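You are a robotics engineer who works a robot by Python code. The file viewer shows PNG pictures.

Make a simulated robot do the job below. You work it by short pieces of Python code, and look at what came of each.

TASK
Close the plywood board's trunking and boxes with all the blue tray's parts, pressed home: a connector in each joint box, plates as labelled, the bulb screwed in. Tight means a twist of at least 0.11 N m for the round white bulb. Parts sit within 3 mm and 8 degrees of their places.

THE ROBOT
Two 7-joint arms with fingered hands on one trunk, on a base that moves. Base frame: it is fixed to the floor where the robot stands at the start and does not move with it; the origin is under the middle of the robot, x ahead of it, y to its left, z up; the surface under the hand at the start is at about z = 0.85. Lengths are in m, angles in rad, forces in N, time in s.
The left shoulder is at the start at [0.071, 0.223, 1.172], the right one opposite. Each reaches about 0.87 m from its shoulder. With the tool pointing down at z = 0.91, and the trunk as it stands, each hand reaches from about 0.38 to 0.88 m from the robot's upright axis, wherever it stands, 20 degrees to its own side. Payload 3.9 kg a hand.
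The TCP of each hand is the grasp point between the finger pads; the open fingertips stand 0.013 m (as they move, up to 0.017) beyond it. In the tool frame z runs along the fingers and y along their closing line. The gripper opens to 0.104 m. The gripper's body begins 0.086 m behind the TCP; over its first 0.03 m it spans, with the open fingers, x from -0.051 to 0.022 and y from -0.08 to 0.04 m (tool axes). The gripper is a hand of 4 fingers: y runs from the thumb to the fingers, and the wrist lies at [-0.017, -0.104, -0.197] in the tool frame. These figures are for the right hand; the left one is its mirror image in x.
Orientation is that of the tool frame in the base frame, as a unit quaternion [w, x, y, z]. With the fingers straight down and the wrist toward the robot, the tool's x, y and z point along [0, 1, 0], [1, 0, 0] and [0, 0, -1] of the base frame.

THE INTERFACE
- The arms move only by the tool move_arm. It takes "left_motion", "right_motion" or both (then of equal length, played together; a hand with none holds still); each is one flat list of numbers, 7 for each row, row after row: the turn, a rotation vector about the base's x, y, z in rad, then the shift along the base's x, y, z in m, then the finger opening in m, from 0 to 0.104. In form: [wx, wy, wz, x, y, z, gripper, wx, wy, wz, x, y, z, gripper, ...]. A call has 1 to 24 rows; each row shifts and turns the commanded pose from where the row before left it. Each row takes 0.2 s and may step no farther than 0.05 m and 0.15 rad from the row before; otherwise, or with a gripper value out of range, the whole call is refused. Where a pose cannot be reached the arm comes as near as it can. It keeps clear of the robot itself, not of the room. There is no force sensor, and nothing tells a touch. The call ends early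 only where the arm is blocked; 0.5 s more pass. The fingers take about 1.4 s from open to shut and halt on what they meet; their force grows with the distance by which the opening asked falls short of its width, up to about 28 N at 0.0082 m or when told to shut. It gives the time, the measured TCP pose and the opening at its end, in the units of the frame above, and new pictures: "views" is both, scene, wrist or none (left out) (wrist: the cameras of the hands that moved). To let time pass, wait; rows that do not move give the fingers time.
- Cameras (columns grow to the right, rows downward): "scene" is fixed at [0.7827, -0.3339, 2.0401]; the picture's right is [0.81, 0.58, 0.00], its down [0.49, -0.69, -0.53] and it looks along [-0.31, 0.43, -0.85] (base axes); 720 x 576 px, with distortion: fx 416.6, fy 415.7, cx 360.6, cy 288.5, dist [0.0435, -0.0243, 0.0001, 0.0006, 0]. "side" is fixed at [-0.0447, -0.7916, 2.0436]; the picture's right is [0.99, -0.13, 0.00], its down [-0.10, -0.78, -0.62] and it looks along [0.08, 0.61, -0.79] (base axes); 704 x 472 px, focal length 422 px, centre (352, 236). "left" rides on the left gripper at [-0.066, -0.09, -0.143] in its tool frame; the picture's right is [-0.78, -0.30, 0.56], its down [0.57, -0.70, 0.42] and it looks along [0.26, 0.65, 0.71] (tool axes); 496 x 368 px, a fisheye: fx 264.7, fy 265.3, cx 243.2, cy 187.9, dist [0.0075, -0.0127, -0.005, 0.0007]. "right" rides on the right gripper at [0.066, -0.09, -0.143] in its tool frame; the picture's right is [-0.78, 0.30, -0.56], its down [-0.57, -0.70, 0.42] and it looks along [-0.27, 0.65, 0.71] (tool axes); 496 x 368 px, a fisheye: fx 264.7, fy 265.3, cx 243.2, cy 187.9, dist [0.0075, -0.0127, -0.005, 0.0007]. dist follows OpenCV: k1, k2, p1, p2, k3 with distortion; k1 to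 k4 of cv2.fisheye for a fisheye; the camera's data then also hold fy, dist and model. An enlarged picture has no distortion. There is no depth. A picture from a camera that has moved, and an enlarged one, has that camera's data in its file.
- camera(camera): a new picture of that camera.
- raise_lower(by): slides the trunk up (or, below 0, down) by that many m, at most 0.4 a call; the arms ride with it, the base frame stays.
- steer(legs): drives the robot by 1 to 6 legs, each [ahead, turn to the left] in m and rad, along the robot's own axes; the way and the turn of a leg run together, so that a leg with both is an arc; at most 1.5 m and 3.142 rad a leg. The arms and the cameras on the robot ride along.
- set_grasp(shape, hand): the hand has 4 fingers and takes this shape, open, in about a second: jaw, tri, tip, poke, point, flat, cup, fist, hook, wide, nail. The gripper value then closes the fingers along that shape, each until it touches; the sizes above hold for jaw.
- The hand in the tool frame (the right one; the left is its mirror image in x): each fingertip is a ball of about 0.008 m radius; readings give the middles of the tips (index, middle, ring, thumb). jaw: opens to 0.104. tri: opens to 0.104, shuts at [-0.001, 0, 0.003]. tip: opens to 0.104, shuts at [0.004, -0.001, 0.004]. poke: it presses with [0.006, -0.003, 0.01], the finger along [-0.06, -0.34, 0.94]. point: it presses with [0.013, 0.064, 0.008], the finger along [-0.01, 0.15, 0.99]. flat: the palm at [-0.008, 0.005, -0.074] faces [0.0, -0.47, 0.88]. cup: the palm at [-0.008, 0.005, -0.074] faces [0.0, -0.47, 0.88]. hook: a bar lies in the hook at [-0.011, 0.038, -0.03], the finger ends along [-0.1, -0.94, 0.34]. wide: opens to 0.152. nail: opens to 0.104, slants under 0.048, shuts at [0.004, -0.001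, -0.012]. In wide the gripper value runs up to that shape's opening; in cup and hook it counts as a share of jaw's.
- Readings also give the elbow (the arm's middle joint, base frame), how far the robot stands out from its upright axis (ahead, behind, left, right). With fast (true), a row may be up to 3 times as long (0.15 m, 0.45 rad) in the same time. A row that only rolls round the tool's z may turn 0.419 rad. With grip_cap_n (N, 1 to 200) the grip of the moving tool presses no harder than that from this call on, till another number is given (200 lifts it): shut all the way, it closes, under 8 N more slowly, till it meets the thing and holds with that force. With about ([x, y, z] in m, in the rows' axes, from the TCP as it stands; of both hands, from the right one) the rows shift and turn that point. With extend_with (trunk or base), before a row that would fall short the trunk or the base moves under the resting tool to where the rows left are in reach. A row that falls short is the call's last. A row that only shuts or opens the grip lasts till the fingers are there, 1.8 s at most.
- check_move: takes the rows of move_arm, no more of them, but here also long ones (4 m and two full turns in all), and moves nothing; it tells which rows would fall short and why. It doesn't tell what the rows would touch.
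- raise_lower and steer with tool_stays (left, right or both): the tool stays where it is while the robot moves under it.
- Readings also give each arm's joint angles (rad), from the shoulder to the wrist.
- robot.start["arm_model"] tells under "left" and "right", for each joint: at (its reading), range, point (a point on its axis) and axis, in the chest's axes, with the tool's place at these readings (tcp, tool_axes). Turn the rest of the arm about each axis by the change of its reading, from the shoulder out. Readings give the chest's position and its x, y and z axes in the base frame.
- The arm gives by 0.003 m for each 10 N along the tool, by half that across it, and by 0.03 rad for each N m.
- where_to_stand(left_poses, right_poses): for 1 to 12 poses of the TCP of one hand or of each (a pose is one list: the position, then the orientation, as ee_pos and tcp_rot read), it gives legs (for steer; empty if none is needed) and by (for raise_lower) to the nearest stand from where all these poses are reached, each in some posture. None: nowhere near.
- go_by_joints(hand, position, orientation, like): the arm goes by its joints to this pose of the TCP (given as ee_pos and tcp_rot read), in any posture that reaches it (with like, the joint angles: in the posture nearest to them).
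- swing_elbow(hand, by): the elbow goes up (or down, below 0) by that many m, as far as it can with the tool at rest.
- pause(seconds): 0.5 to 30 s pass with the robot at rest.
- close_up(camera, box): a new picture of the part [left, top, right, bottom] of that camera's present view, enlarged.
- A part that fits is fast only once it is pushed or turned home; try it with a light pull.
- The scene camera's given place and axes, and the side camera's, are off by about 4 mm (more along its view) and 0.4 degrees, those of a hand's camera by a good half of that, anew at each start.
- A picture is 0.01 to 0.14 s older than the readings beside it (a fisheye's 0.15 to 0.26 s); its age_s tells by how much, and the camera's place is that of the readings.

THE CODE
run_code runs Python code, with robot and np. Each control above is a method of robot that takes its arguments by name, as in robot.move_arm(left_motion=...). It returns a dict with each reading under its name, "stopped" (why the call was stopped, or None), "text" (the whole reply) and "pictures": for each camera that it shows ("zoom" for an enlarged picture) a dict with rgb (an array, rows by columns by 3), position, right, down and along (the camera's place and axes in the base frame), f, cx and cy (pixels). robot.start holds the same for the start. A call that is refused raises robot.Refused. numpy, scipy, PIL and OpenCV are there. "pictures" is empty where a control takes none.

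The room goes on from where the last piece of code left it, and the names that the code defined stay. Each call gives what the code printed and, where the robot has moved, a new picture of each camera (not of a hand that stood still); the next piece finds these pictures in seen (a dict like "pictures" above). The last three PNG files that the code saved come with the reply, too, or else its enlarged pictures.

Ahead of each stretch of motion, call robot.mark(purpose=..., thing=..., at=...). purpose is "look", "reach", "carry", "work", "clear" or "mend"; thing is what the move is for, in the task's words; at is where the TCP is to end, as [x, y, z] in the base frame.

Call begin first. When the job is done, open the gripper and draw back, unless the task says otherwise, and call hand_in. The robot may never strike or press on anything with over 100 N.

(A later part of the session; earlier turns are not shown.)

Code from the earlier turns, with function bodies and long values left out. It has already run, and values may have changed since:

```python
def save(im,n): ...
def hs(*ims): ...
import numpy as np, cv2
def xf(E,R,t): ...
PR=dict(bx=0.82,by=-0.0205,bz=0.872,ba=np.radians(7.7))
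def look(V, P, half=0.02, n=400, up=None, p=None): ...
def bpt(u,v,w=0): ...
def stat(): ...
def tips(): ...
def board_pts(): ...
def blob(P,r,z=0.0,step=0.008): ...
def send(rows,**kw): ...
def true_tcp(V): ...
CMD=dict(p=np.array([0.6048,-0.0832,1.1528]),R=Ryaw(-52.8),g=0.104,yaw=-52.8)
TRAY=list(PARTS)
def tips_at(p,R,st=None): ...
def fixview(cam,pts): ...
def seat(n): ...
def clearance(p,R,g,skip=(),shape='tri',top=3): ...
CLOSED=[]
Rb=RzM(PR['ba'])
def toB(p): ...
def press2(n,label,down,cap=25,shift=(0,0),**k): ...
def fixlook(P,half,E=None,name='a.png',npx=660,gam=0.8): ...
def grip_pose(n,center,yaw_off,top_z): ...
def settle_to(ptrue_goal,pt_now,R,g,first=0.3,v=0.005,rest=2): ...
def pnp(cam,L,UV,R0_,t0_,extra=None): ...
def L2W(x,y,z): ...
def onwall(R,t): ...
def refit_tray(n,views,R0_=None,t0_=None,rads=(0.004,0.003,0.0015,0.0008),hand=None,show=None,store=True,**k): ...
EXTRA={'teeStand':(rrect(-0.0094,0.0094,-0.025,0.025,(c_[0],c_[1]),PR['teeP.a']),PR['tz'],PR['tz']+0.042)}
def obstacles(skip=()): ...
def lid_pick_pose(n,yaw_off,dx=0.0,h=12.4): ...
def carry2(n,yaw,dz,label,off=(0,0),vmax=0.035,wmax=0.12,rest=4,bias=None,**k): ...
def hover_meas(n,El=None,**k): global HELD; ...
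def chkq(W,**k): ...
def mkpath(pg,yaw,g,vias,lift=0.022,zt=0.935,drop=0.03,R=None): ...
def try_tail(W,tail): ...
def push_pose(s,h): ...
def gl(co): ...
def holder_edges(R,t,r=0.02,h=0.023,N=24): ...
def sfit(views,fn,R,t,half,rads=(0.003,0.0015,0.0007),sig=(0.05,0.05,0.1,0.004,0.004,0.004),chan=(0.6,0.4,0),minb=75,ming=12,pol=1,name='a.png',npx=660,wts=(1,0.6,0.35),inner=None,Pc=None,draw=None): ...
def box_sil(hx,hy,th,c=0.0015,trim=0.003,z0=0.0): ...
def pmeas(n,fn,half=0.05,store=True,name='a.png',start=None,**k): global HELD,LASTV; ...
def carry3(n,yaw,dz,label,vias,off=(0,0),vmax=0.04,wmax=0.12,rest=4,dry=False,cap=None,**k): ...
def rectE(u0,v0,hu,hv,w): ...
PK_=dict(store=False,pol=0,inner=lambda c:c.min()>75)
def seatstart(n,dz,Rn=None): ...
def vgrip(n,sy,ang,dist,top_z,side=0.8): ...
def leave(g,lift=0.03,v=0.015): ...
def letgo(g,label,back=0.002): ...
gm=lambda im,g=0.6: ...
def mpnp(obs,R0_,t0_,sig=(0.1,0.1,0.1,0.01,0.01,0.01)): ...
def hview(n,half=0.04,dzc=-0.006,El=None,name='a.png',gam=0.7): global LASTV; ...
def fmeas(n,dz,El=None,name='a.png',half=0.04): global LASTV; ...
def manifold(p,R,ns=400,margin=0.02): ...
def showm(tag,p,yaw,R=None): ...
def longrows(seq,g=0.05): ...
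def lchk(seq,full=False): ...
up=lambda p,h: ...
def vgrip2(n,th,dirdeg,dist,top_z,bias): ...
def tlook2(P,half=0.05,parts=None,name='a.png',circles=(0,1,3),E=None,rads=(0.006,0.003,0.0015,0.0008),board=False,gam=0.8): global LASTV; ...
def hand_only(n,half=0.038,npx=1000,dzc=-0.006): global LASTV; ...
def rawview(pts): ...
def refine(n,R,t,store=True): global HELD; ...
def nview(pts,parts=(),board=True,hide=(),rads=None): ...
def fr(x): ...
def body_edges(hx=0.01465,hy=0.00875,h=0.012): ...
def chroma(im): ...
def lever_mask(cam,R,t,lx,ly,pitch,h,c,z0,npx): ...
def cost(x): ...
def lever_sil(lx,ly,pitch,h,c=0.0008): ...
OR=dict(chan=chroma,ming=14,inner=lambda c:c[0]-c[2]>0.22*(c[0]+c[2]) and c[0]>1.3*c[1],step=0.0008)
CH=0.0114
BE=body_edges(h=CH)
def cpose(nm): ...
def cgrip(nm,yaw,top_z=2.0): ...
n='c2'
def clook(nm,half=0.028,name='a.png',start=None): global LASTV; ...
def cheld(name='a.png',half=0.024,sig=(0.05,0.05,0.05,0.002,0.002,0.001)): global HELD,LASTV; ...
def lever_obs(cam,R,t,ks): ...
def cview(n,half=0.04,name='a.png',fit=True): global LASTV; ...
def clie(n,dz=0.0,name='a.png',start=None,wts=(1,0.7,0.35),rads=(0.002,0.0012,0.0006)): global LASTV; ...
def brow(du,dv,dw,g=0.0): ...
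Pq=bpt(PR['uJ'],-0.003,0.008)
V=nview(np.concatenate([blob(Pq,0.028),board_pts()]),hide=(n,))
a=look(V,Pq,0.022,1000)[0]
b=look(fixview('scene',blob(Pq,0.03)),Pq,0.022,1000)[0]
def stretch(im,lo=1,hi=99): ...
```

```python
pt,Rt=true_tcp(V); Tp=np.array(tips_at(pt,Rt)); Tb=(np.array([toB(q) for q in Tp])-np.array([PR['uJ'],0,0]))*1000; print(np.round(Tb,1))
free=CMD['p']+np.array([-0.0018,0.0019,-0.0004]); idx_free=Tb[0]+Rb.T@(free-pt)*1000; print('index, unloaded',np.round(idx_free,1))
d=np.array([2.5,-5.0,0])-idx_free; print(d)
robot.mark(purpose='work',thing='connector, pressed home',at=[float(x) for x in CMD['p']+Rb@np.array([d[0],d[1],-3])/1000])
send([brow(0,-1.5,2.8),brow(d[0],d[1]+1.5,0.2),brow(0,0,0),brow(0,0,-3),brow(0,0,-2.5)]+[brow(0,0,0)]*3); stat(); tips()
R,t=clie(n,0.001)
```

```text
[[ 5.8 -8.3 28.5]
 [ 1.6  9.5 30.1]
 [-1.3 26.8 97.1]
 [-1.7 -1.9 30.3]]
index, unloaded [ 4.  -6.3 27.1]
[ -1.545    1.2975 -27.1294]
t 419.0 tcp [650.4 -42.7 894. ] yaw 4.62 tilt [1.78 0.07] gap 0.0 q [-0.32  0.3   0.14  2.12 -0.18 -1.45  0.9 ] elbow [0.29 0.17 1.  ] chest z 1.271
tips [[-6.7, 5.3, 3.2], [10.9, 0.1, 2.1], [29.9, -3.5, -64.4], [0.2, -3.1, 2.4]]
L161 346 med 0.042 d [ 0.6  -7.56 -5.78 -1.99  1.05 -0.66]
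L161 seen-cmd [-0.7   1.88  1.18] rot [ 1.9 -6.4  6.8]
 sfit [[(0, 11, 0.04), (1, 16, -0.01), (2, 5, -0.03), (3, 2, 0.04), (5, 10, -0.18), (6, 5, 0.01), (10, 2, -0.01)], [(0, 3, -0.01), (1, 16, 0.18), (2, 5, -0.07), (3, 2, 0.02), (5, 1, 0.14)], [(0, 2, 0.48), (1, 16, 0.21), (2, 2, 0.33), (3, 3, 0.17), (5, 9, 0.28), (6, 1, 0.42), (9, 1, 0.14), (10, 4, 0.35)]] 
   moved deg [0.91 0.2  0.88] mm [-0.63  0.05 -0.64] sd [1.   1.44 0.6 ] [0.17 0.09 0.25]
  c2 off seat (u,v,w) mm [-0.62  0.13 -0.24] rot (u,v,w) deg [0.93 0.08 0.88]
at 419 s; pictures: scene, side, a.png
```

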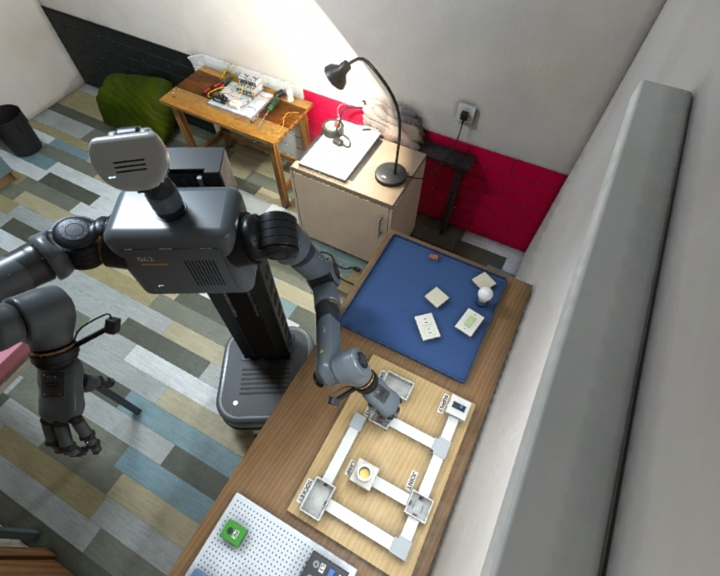

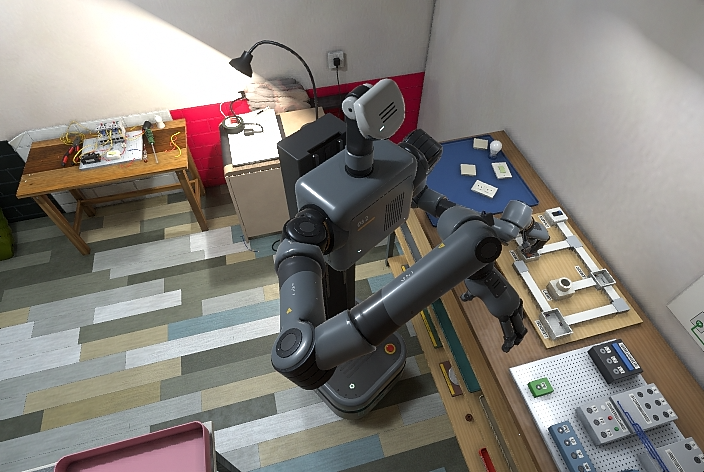

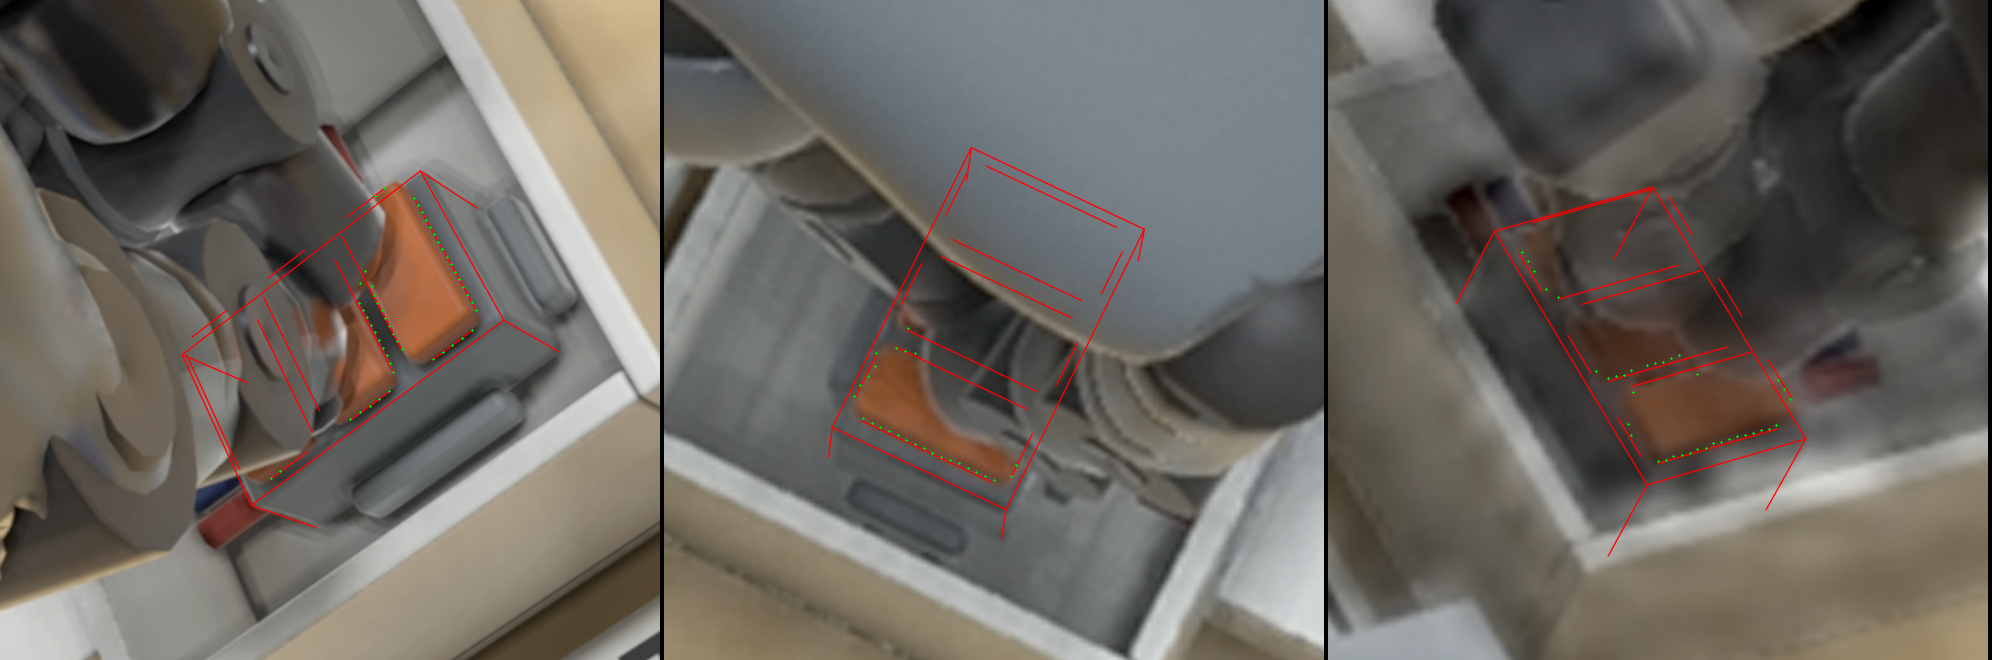

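```python
press2(n,'connector',0.0095,cap=26); tips()
R,t=clie(n,0.0)
```

```text
t 420.5 tcp [650.9 -42.7 893.5] yaw 4.77 tilt [ 1.4  -0.51] gap 0.0 q [-0.33  0.3   0.14  2.11 -0.19 -1.43  0.91] elbow [0.28 0.17 1.  ] chest z 1.271
   give 10.9
tips [[-6.9, 3.8, 4.4], [11.0, 0.3, 2.1], [29.9, -3.5, -64.4], [0.9, -2.3, 0.2]]
L162 342 med 0.037 d [ 13.34 -10.53 -15.54  -7.26  -2.9   -6.71]
L162 seen-cmd [-0.22  1.88 10.11] rot [ -5.  -21.2   7.6]
 sfit [[(0, 11, 0.07), (1, 16, -0.01), (2, 5, -0.03), (3, 2, -0.0), (5, 10, -0.21), (6, 5, -0.02), (8, 1, -0.18), (9, 1, -0.18), (10, 5, -0.03)], [(0, 3, 0.24), (1, 16, 0.17), (2, 5, 0.02), (3, 2, 0.0), (5, 2, 0.21), (6, 1, -0.05)], [(0, 2, 0.31), (1, 16, 0.2), (2, 1, 0.41), (3, 3, 0.18), (5, 10, 0.27), (6, 2, 0.19), (9, 2, 0.21), (10, 5, 0.43)]] 
   moved deg [1.98 0.95 1.39] mm [-0.86  0.01  0.53] sd [0.89 1.34 0.55] [0.14 0.08 0.21]
  c2 off seat (u,v,w) mm [-0.85  0.12 -0.07] rot (u,v,w) deg [2.09 0.68 1.39]
at 421 s; pictures: scene, side, a.png
```

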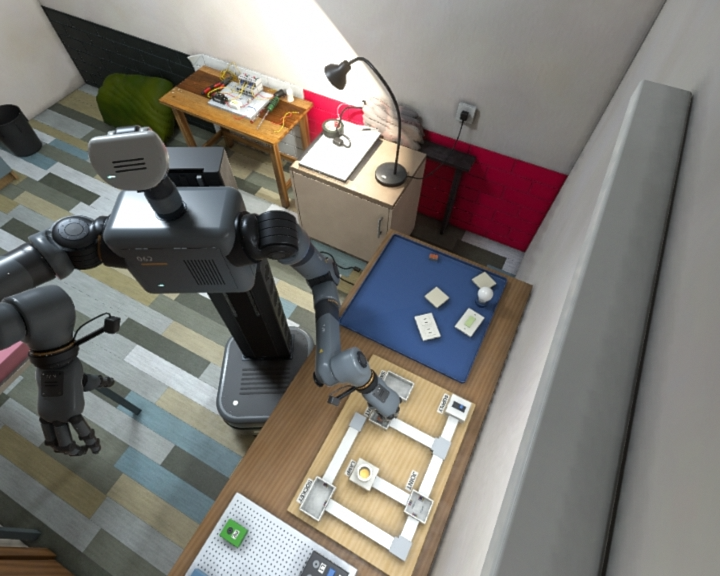

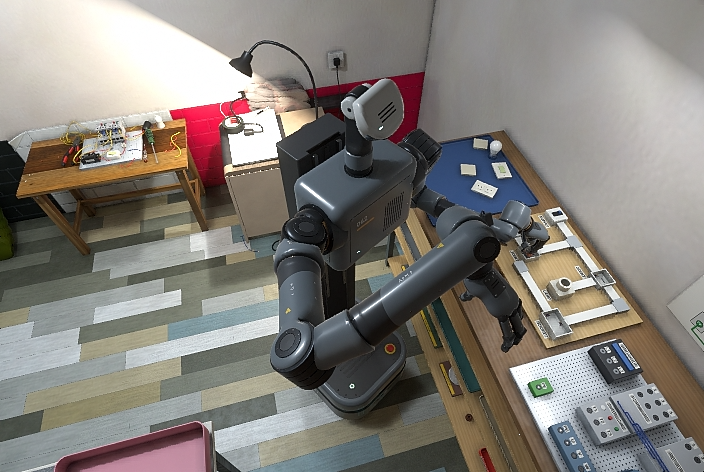

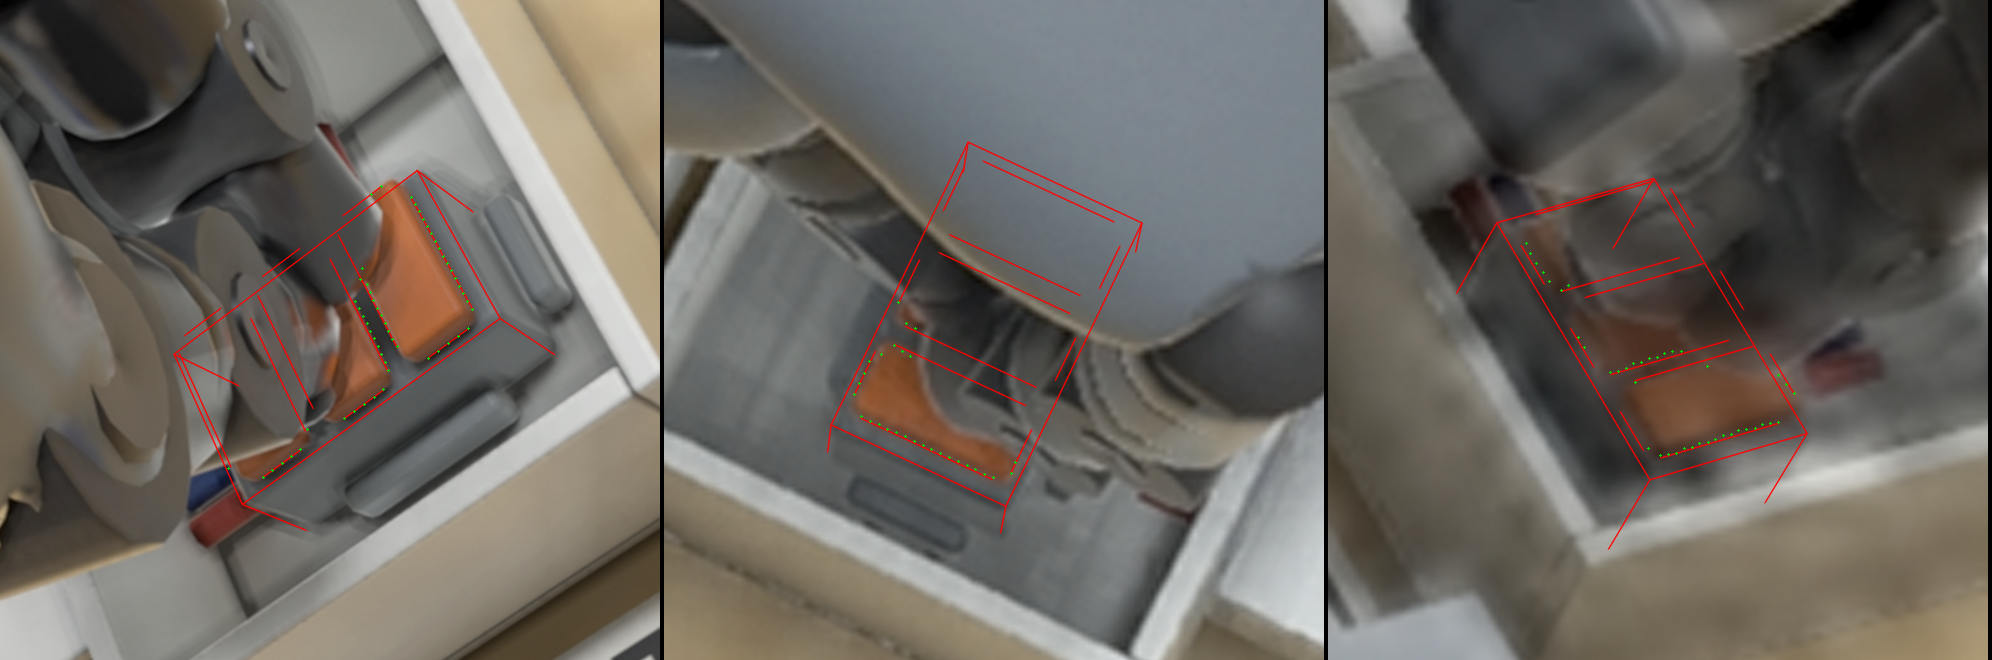

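```python
robot.mark(purpose='work',thing='connector, tried with a light push',at=[float(x) for x in CMD['p']+Rb@np.array([0.002,0,0.0092])])
send([brow(0,0,4.6),brow(0,0,4.6),brow(1.3,0,0),brow(1.3,0,0)]+[brow(0,0,0)]*3,grip_cap_n=20); stat(); tips()
R,t=clie(n,0.0)
```

```text
t 422.4 tcp [652.9 -41.8 893.1] yaw 4.62 tilt [1.7  0.15] gap 0.0 q [-0.32  0.3   0.15  2.12 -0.17 -1.45  0.9 ] elbow [0.29 0.17 1.  ] chest z 1.270
tips [[-6.9, 3.8, 4.4], [11.2, 0.8, 2.5], [29.9, -3.5, -64.4], [1.5, -2.9, 1.5]]
L163 340 med 0.040 d [ 0.84 -5.36 -5.94 -2.06  2.17 -1.76]
L163 seen-cmd [-2.2   2.15  1.55] rot [ 0.1 -5.5  5.9]
 sfit [[(0, 9, 0.04), (1, 16, 0.0), (2, 5, -0.06), (3, 2, 0.06), (5, 9, -0.17), (6, 5, 0.01), (10, 2, 0.02)], [(0, 3, 0.3), (1, 16, 0.17), (2, 5, 0.3), (3, 2, 0.1), (5, 2, -0.02)], [(1, 16, 0.23), (2, 3, 0.39), (3, 3, 0.12), (5, 7, 0.38), (8, 1, 0.44), (9, 1, 0.24), (10, 3, 0.38)]] 
   moved deg [0.72 0.1  0.63] mm [0.26 0.72 0.26] sd [1.04 1.48 0.62] [0.18 0.1  0.28]
  c2 off seat (u,v,w) mm [ 0.35  0.68 -0.34] rot (u,v,w) deg [0.73 0.   0.63]
at 423 s; pictures: scene, side, a.png
```

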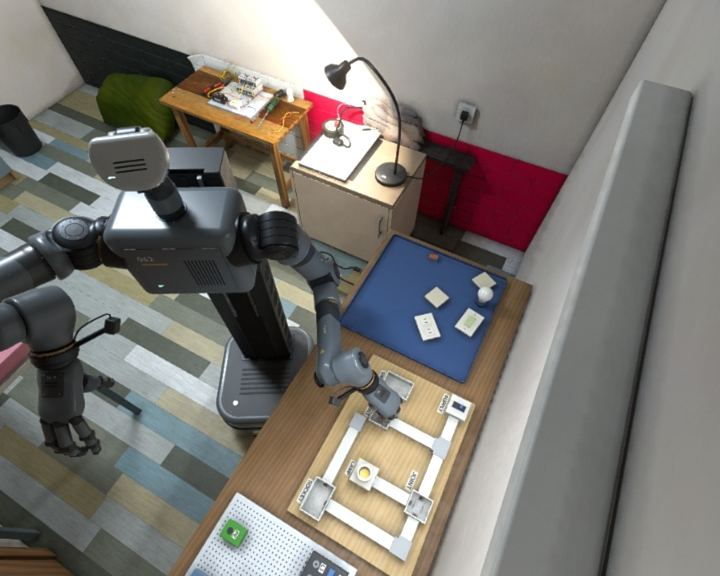

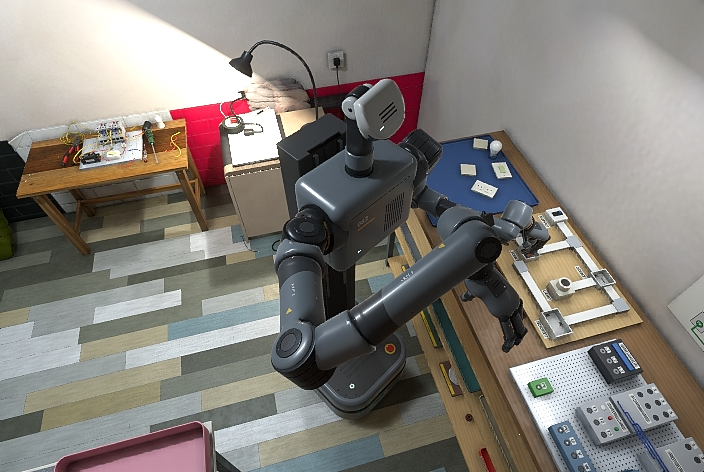

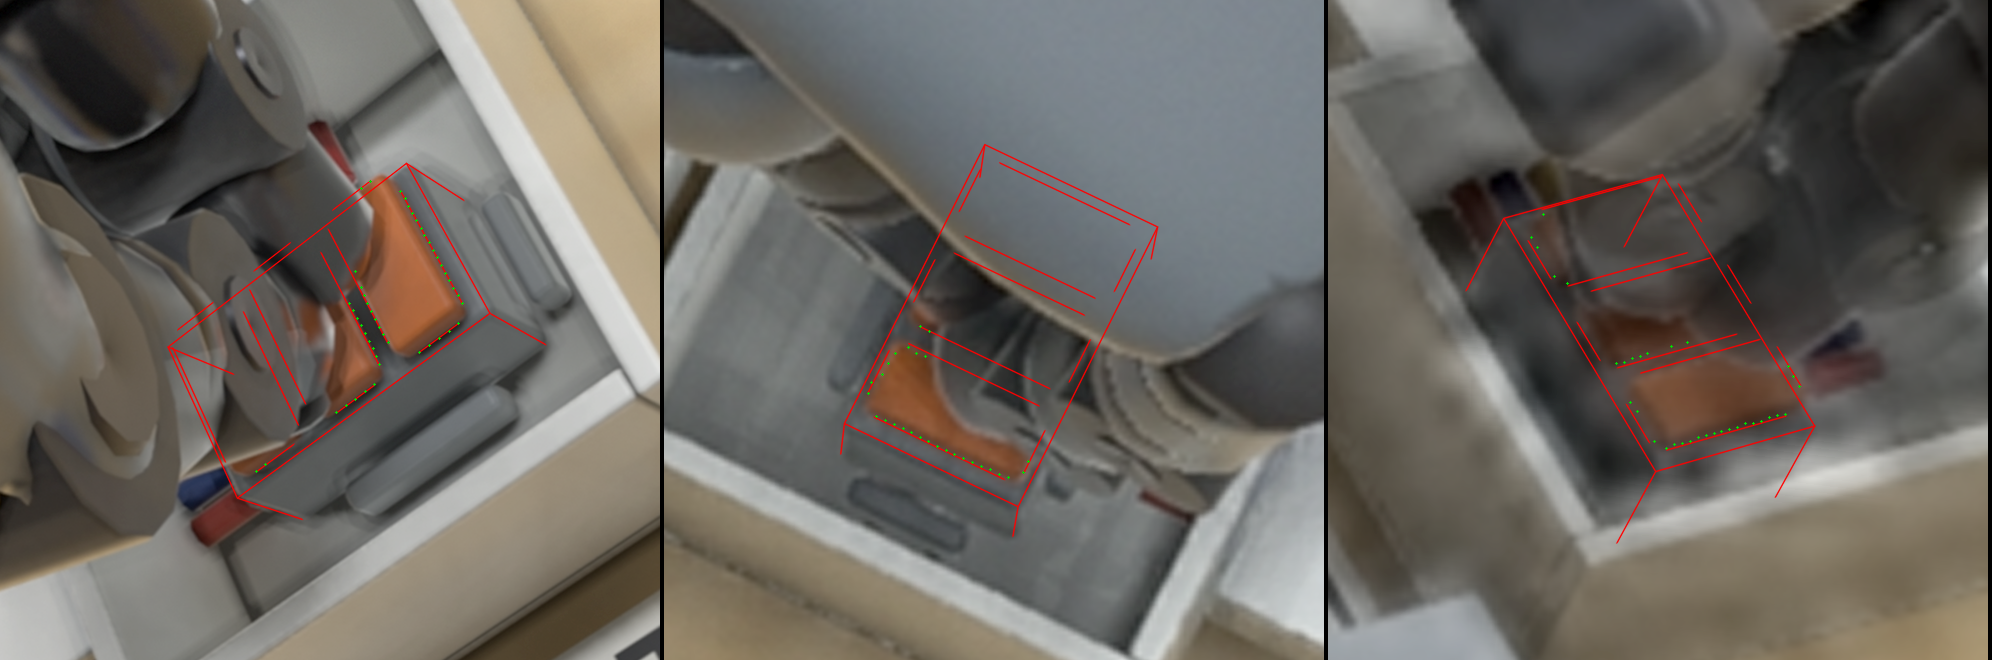

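```python
press2(n,'connector',0.008,cap=26)
R,t=clie(n,0.0,name='b.png')
robot.mark(purpose='clear',thing='connector',at=[float(x) for x in CMD['p']+np.array([0,0,0.03])])
send([brow(0,0,5),brow(0,0,6),brow(0,0,9),brow(0,0,10)]+[brow(0,0,0)]*3); stat()
R,t=clie(n,0.0)
```

```text
t 424.6 tcp [652.9 -41.7 893.2] yaw 4.70 tilt [ 1.4  -0.51] gap 0.0 q [-0.33  0.31  0.14  2.11 -0.17 -1.43  0.92] elbow [0.29 0.17 1.  ] chest z 1.270
   give 9.4
L164 341 med 0.039 d [ 10.64  -8.65 -13.31  -6.51  -1.5   -6.48]
L164 seen-cmd [-1.3   2.12  8.96] rot [ -4.4 -17.3   6.8]
 sfit [[(0, 11, 0.1), (1, 16, 0.01), (2, 5, -0.0), (3, 2, 0.0), (5, 10, -0.21), (6, 5, 0.0), (8, 1, -0.05), (10, 5, -0.02)], [(0, 3, 0.07), (1, 16, 0.14), (2, 4, 0.02), (3, 2, -0.06), (5, 2, 0.19), (6, 1, -0.23)], [(0, 1, 0.08), (1, 16, 0.2), (2, 1, 0.24), (3, 3, 0.12), (5, 10, 0.22), (6, 3, 0.43), (9, 1, -0.02), (10, 4, 0.23)]] 
   moved deg [1.92 1.22 1.26] mm [0.02 0.5  0.75] sd [0.88 1.34 0.55] [0.15 0.08 0.22]
  c2 off seat (u,v,w) mm [0.09 0.49 0.15] rot (u,v,w) deg [2.07 0.95 1.26]
t 426.5 tcp [652.9 -44.3 914.1] yaw 4.62 tilt [1.77 0.4 ] gap 0.0 q [-0.3   0.32  0.16  2.15 -0.15 -1.51  0.89] elbow [0.3  0.17 1.  ] chest z 1.271
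L165 373 med 0.043 d [-1.92 -6.67 -3.35 -0.09  2.06 -0.32]
L165 seen-cmd [-1.7   1.04 -0.56] rot [ 3.4 -3.2  6.2]
 sfit [[(0, 16, 0.12), (1, 16, 0.05), (2, 5, -0.04), (3, 5, 0.01), (4, 16, -0.04), (5, 16, -0.04), (6, 5, -0.01), (7, 5, -0.01), (8, 13, 0.0), (9, 16, -0.04), (10, 5, 0.03), (11, 1, -0.28)], [(0, 8, -0.15), (1, 16, 0.08), (2, 5, -0.04), (3, 5, -0.09), (5, 4, 0.1), (6, 4, -0.05)], [(0, 11, 0.15), (1, 16, 0.14), (2, 2, 0.39), (3, 4, 0.02), (4, 2, 0.05), (5, 14, 0.34), (7, 5, 0.11), (8, 11, 0.1), (9, 4, 0.45), (10, 3, 0.47), (11, 5, 0.14)]] 
   moved deg [-1.46 -0.52  0.13] mm [0.25 0.59 0.06] sd [0.37 0.81 0.31] [0.08 0.07 0.15]
  c2 off seat (u,v,w) mm [ 0.32  0.55 -0.54] rot (u,v,w) deg [-1.51 -0.32  0.13]
at 433 s; pictures: scene, left, side, b.png, a.png
```

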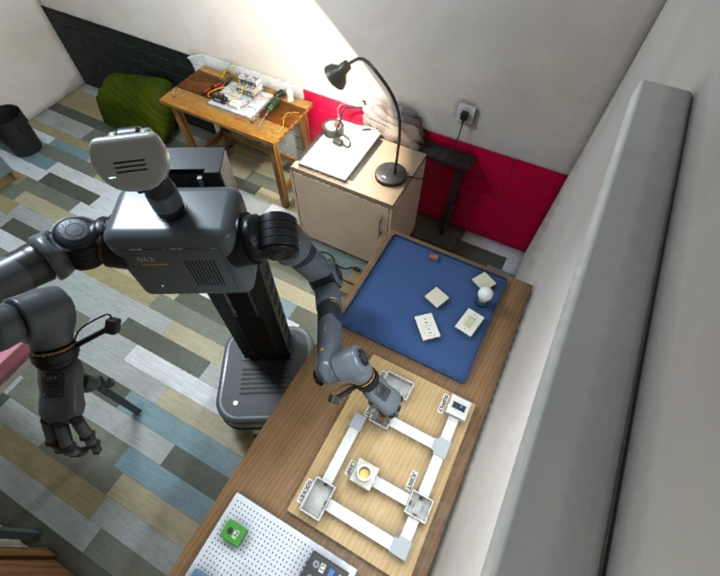

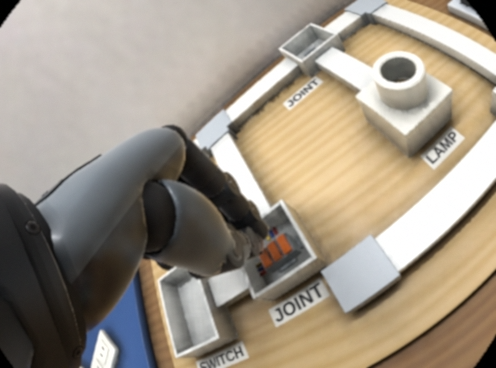

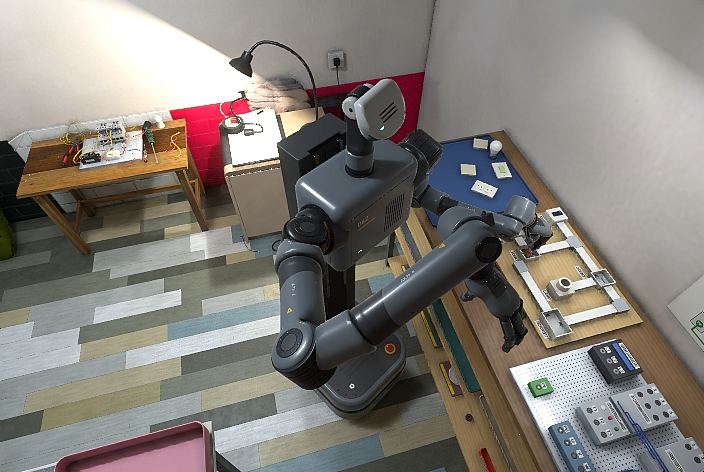

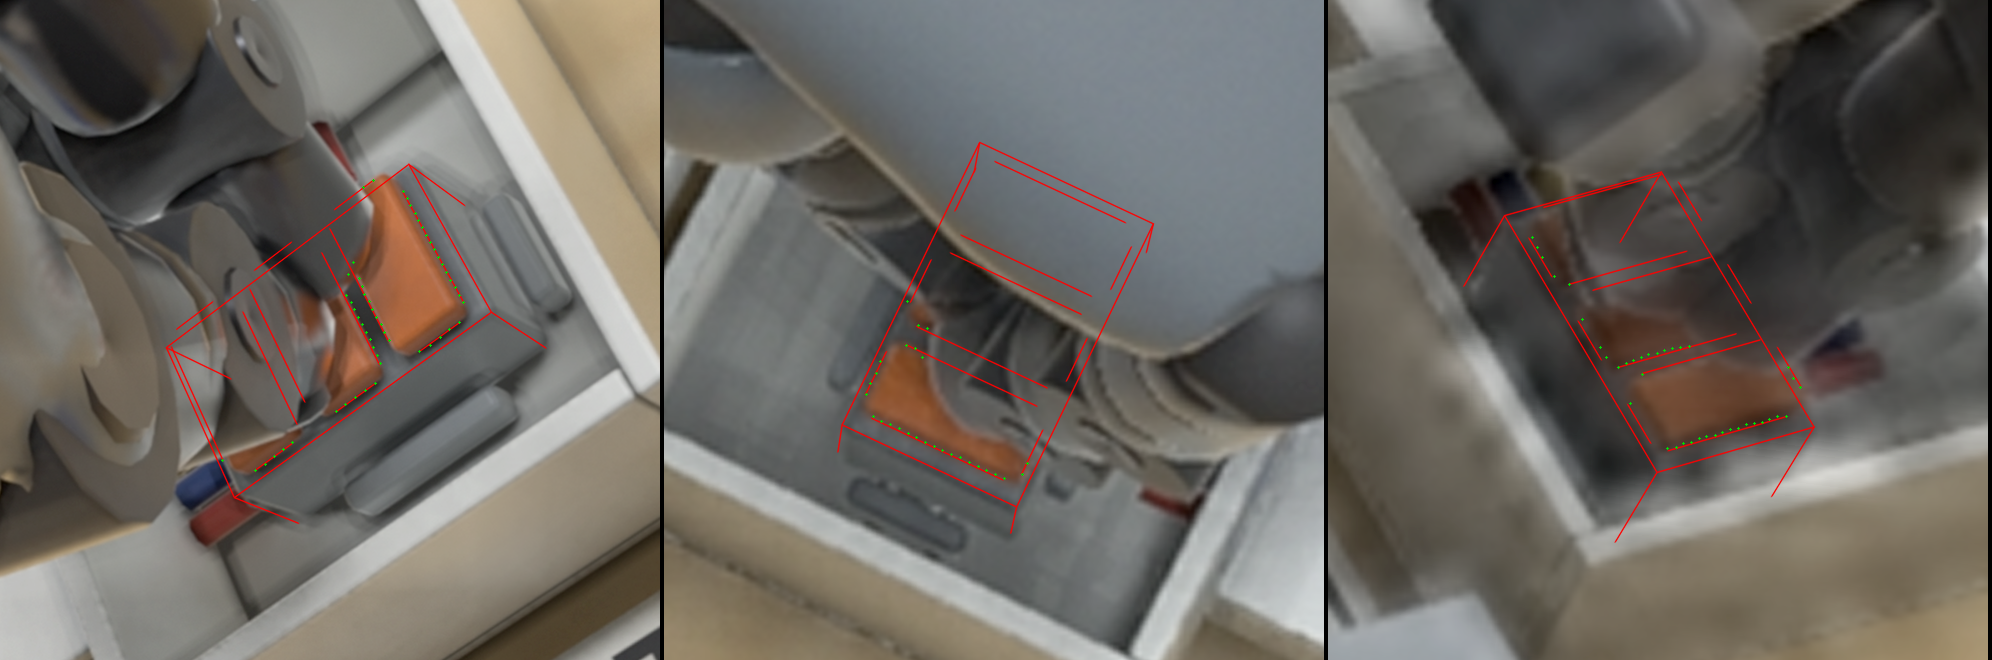

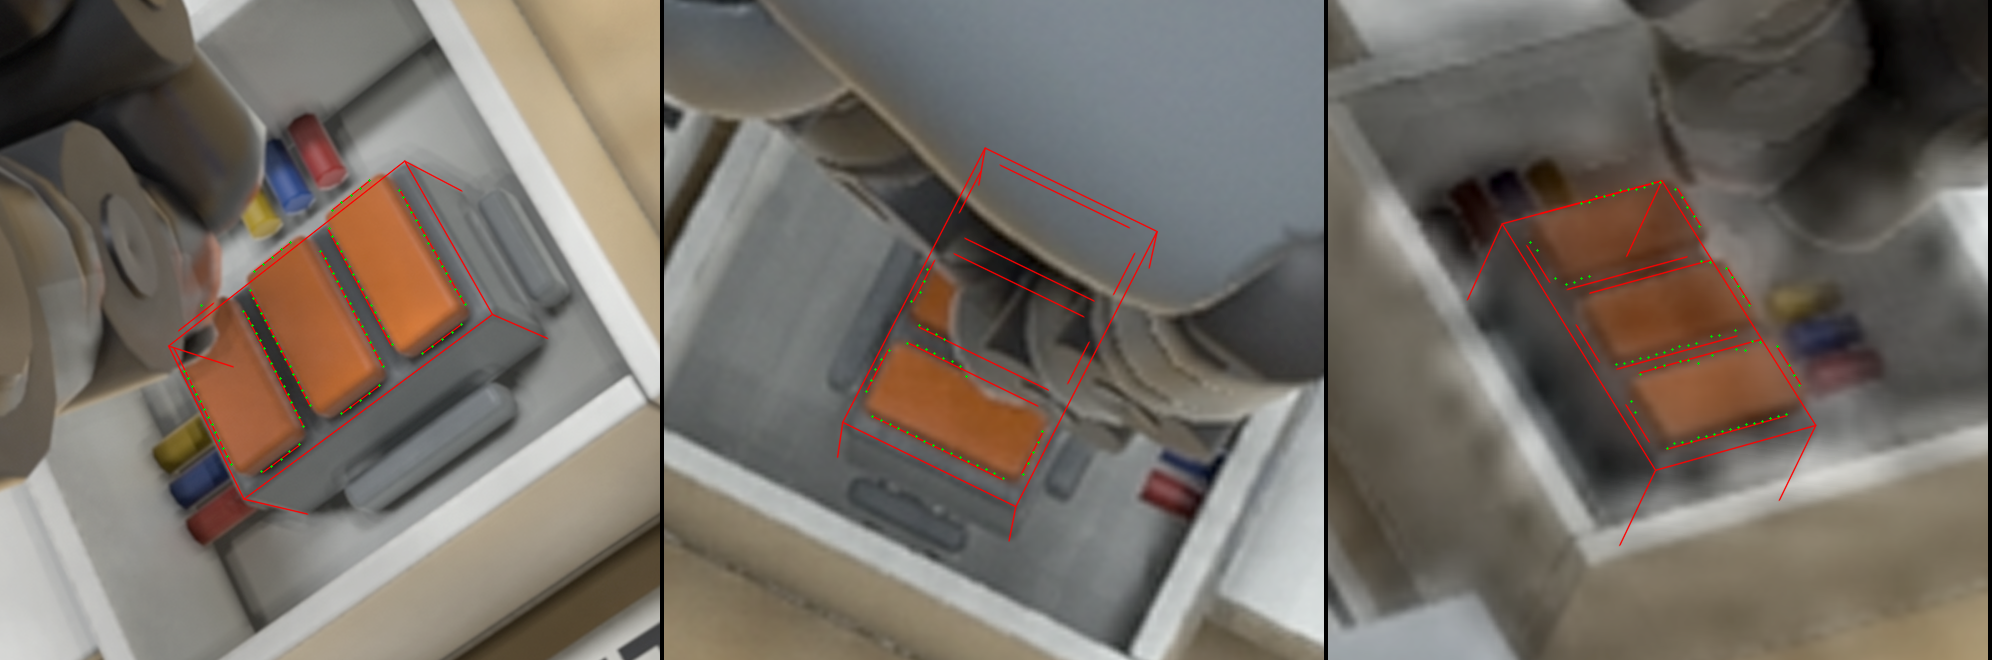

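```python
import inspect
from PIL import Image
a=robot.camera(camera='scene')['pictures']['scene']['rgb']; b=robot.camera(camera='side')['pictures']['side']['rgb']
save(hs(a,b),'c.png')
Vs=fixlook(np.array([0.61,0.42,0.86]),0.2,name='a.png')
Vs=fixlook(bpt(-110,-80,20) if False else np.array([0.76,-0.11,0.88]),0.25,name='b.png')
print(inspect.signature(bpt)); print(seat('c1'), seat('c2'), seat('jl1'), seat('jl2'), seat('swP'), seat('soP'))
print(TRAY,CLOSED,list(EXTRA)); print(PK_, OR, CH)
```

```text
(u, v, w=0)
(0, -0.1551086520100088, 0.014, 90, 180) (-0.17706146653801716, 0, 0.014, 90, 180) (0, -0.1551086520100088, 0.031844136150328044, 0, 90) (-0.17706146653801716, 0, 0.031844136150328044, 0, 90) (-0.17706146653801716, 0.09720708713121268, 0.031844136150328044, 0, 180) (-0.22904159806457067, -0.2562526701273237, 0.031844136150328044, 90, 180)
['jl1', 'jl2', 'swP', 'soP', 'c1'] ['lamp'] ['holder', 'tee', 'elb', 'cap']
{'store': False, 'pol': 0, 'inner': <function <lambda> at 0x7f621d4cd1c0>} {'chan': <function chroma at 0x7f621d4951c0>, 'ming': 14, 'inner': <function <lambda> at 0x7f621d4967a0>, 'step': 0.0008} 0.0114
at 443 s; pictures: c.png, a.png, b.png
```

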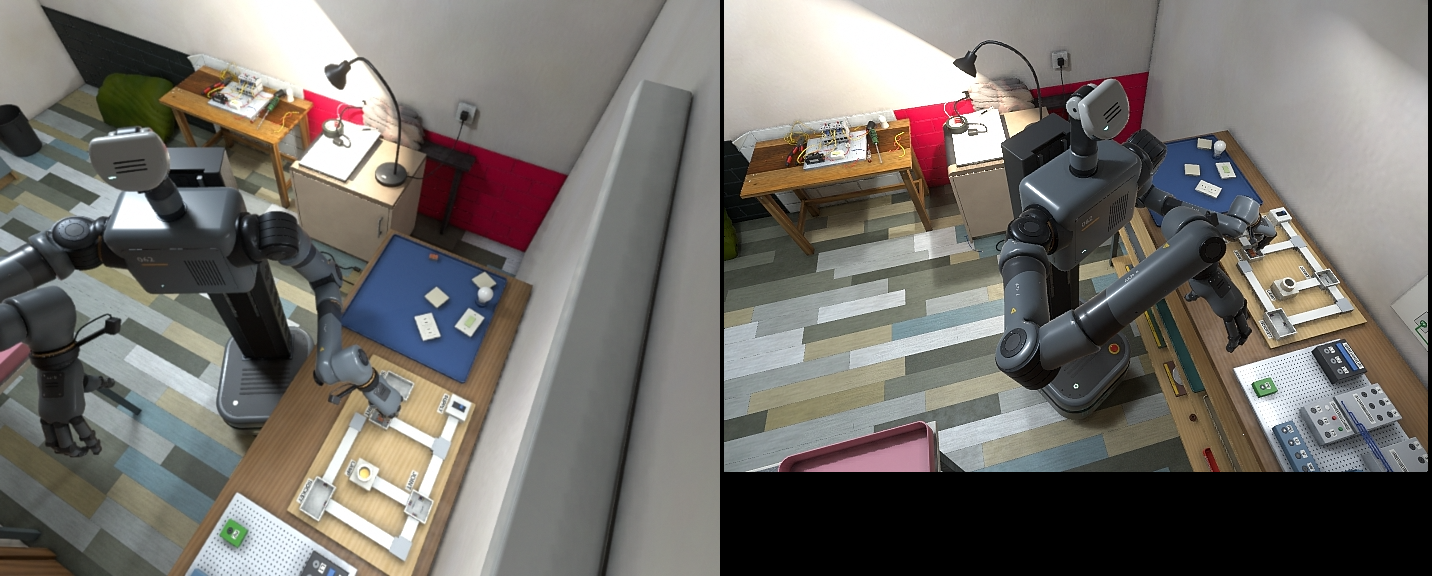

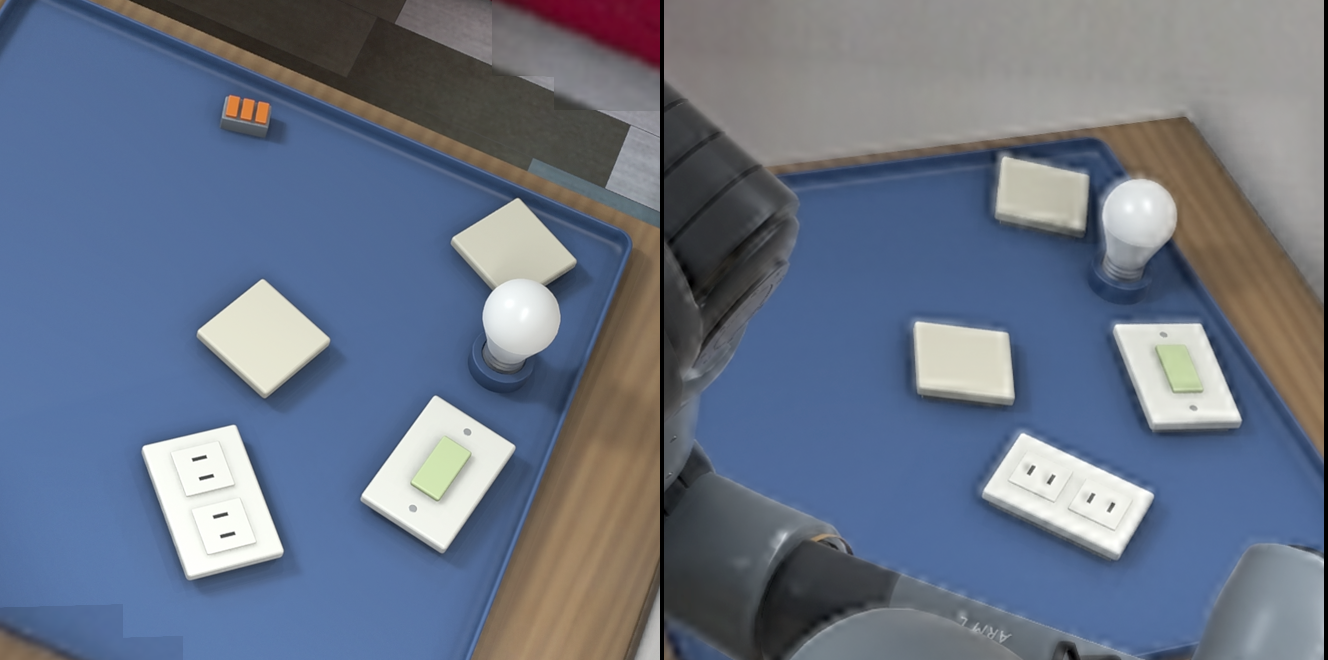

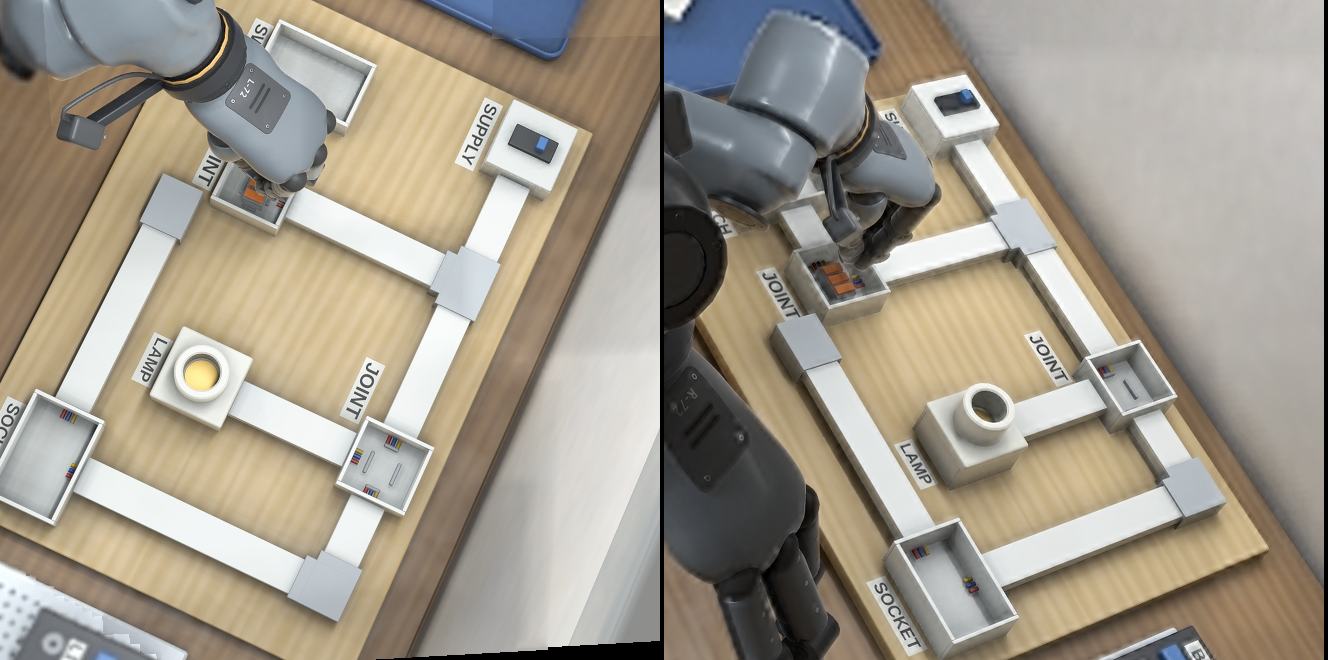

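```python
u0,v0=seat('c1')[:2]
Vs=fixlook(bpt(u0,v0,0.006),0.035,name='a.png',gam=1.2)
Rc,tc=cpose('c1')
Vs2=fixlook(tc,0.035,E=list(xf(BE,Rc,tc)),name='b.png')
for yaw in (-68.8,111.2):
    pg,Rg,_=cgrip('c1',yaw); print(yaw,pg,clearance(pg,Rg,0.030,skip=('c1',)))
    print(lchk([(np.array([0.653,-0.044,0.95]),4.6),(np.array([0.64,0.12,0.95]),4.6+(yaw-4.6)*0.2),(np.array([0.57,0.35,0.95]),4.6+(yaw-4.6)*0.6),(up(pg,0.03),yaw),(pg,yaw)]))
```

```text
-68.8 [0.4863 0.5272 0.8675] [(-5.3, 'rim'), (81.9, 'jl1'), (114.9, 'jl2')]
every row is in reach
111.2 [0.4877 0.5292 0.8675] [(-8.0, 'rim'), (84.1, 'jl1'), (132.9, 'jl2')]
every row is in reach
at 449 s; pictures: scene, side, a.png, b.png
```

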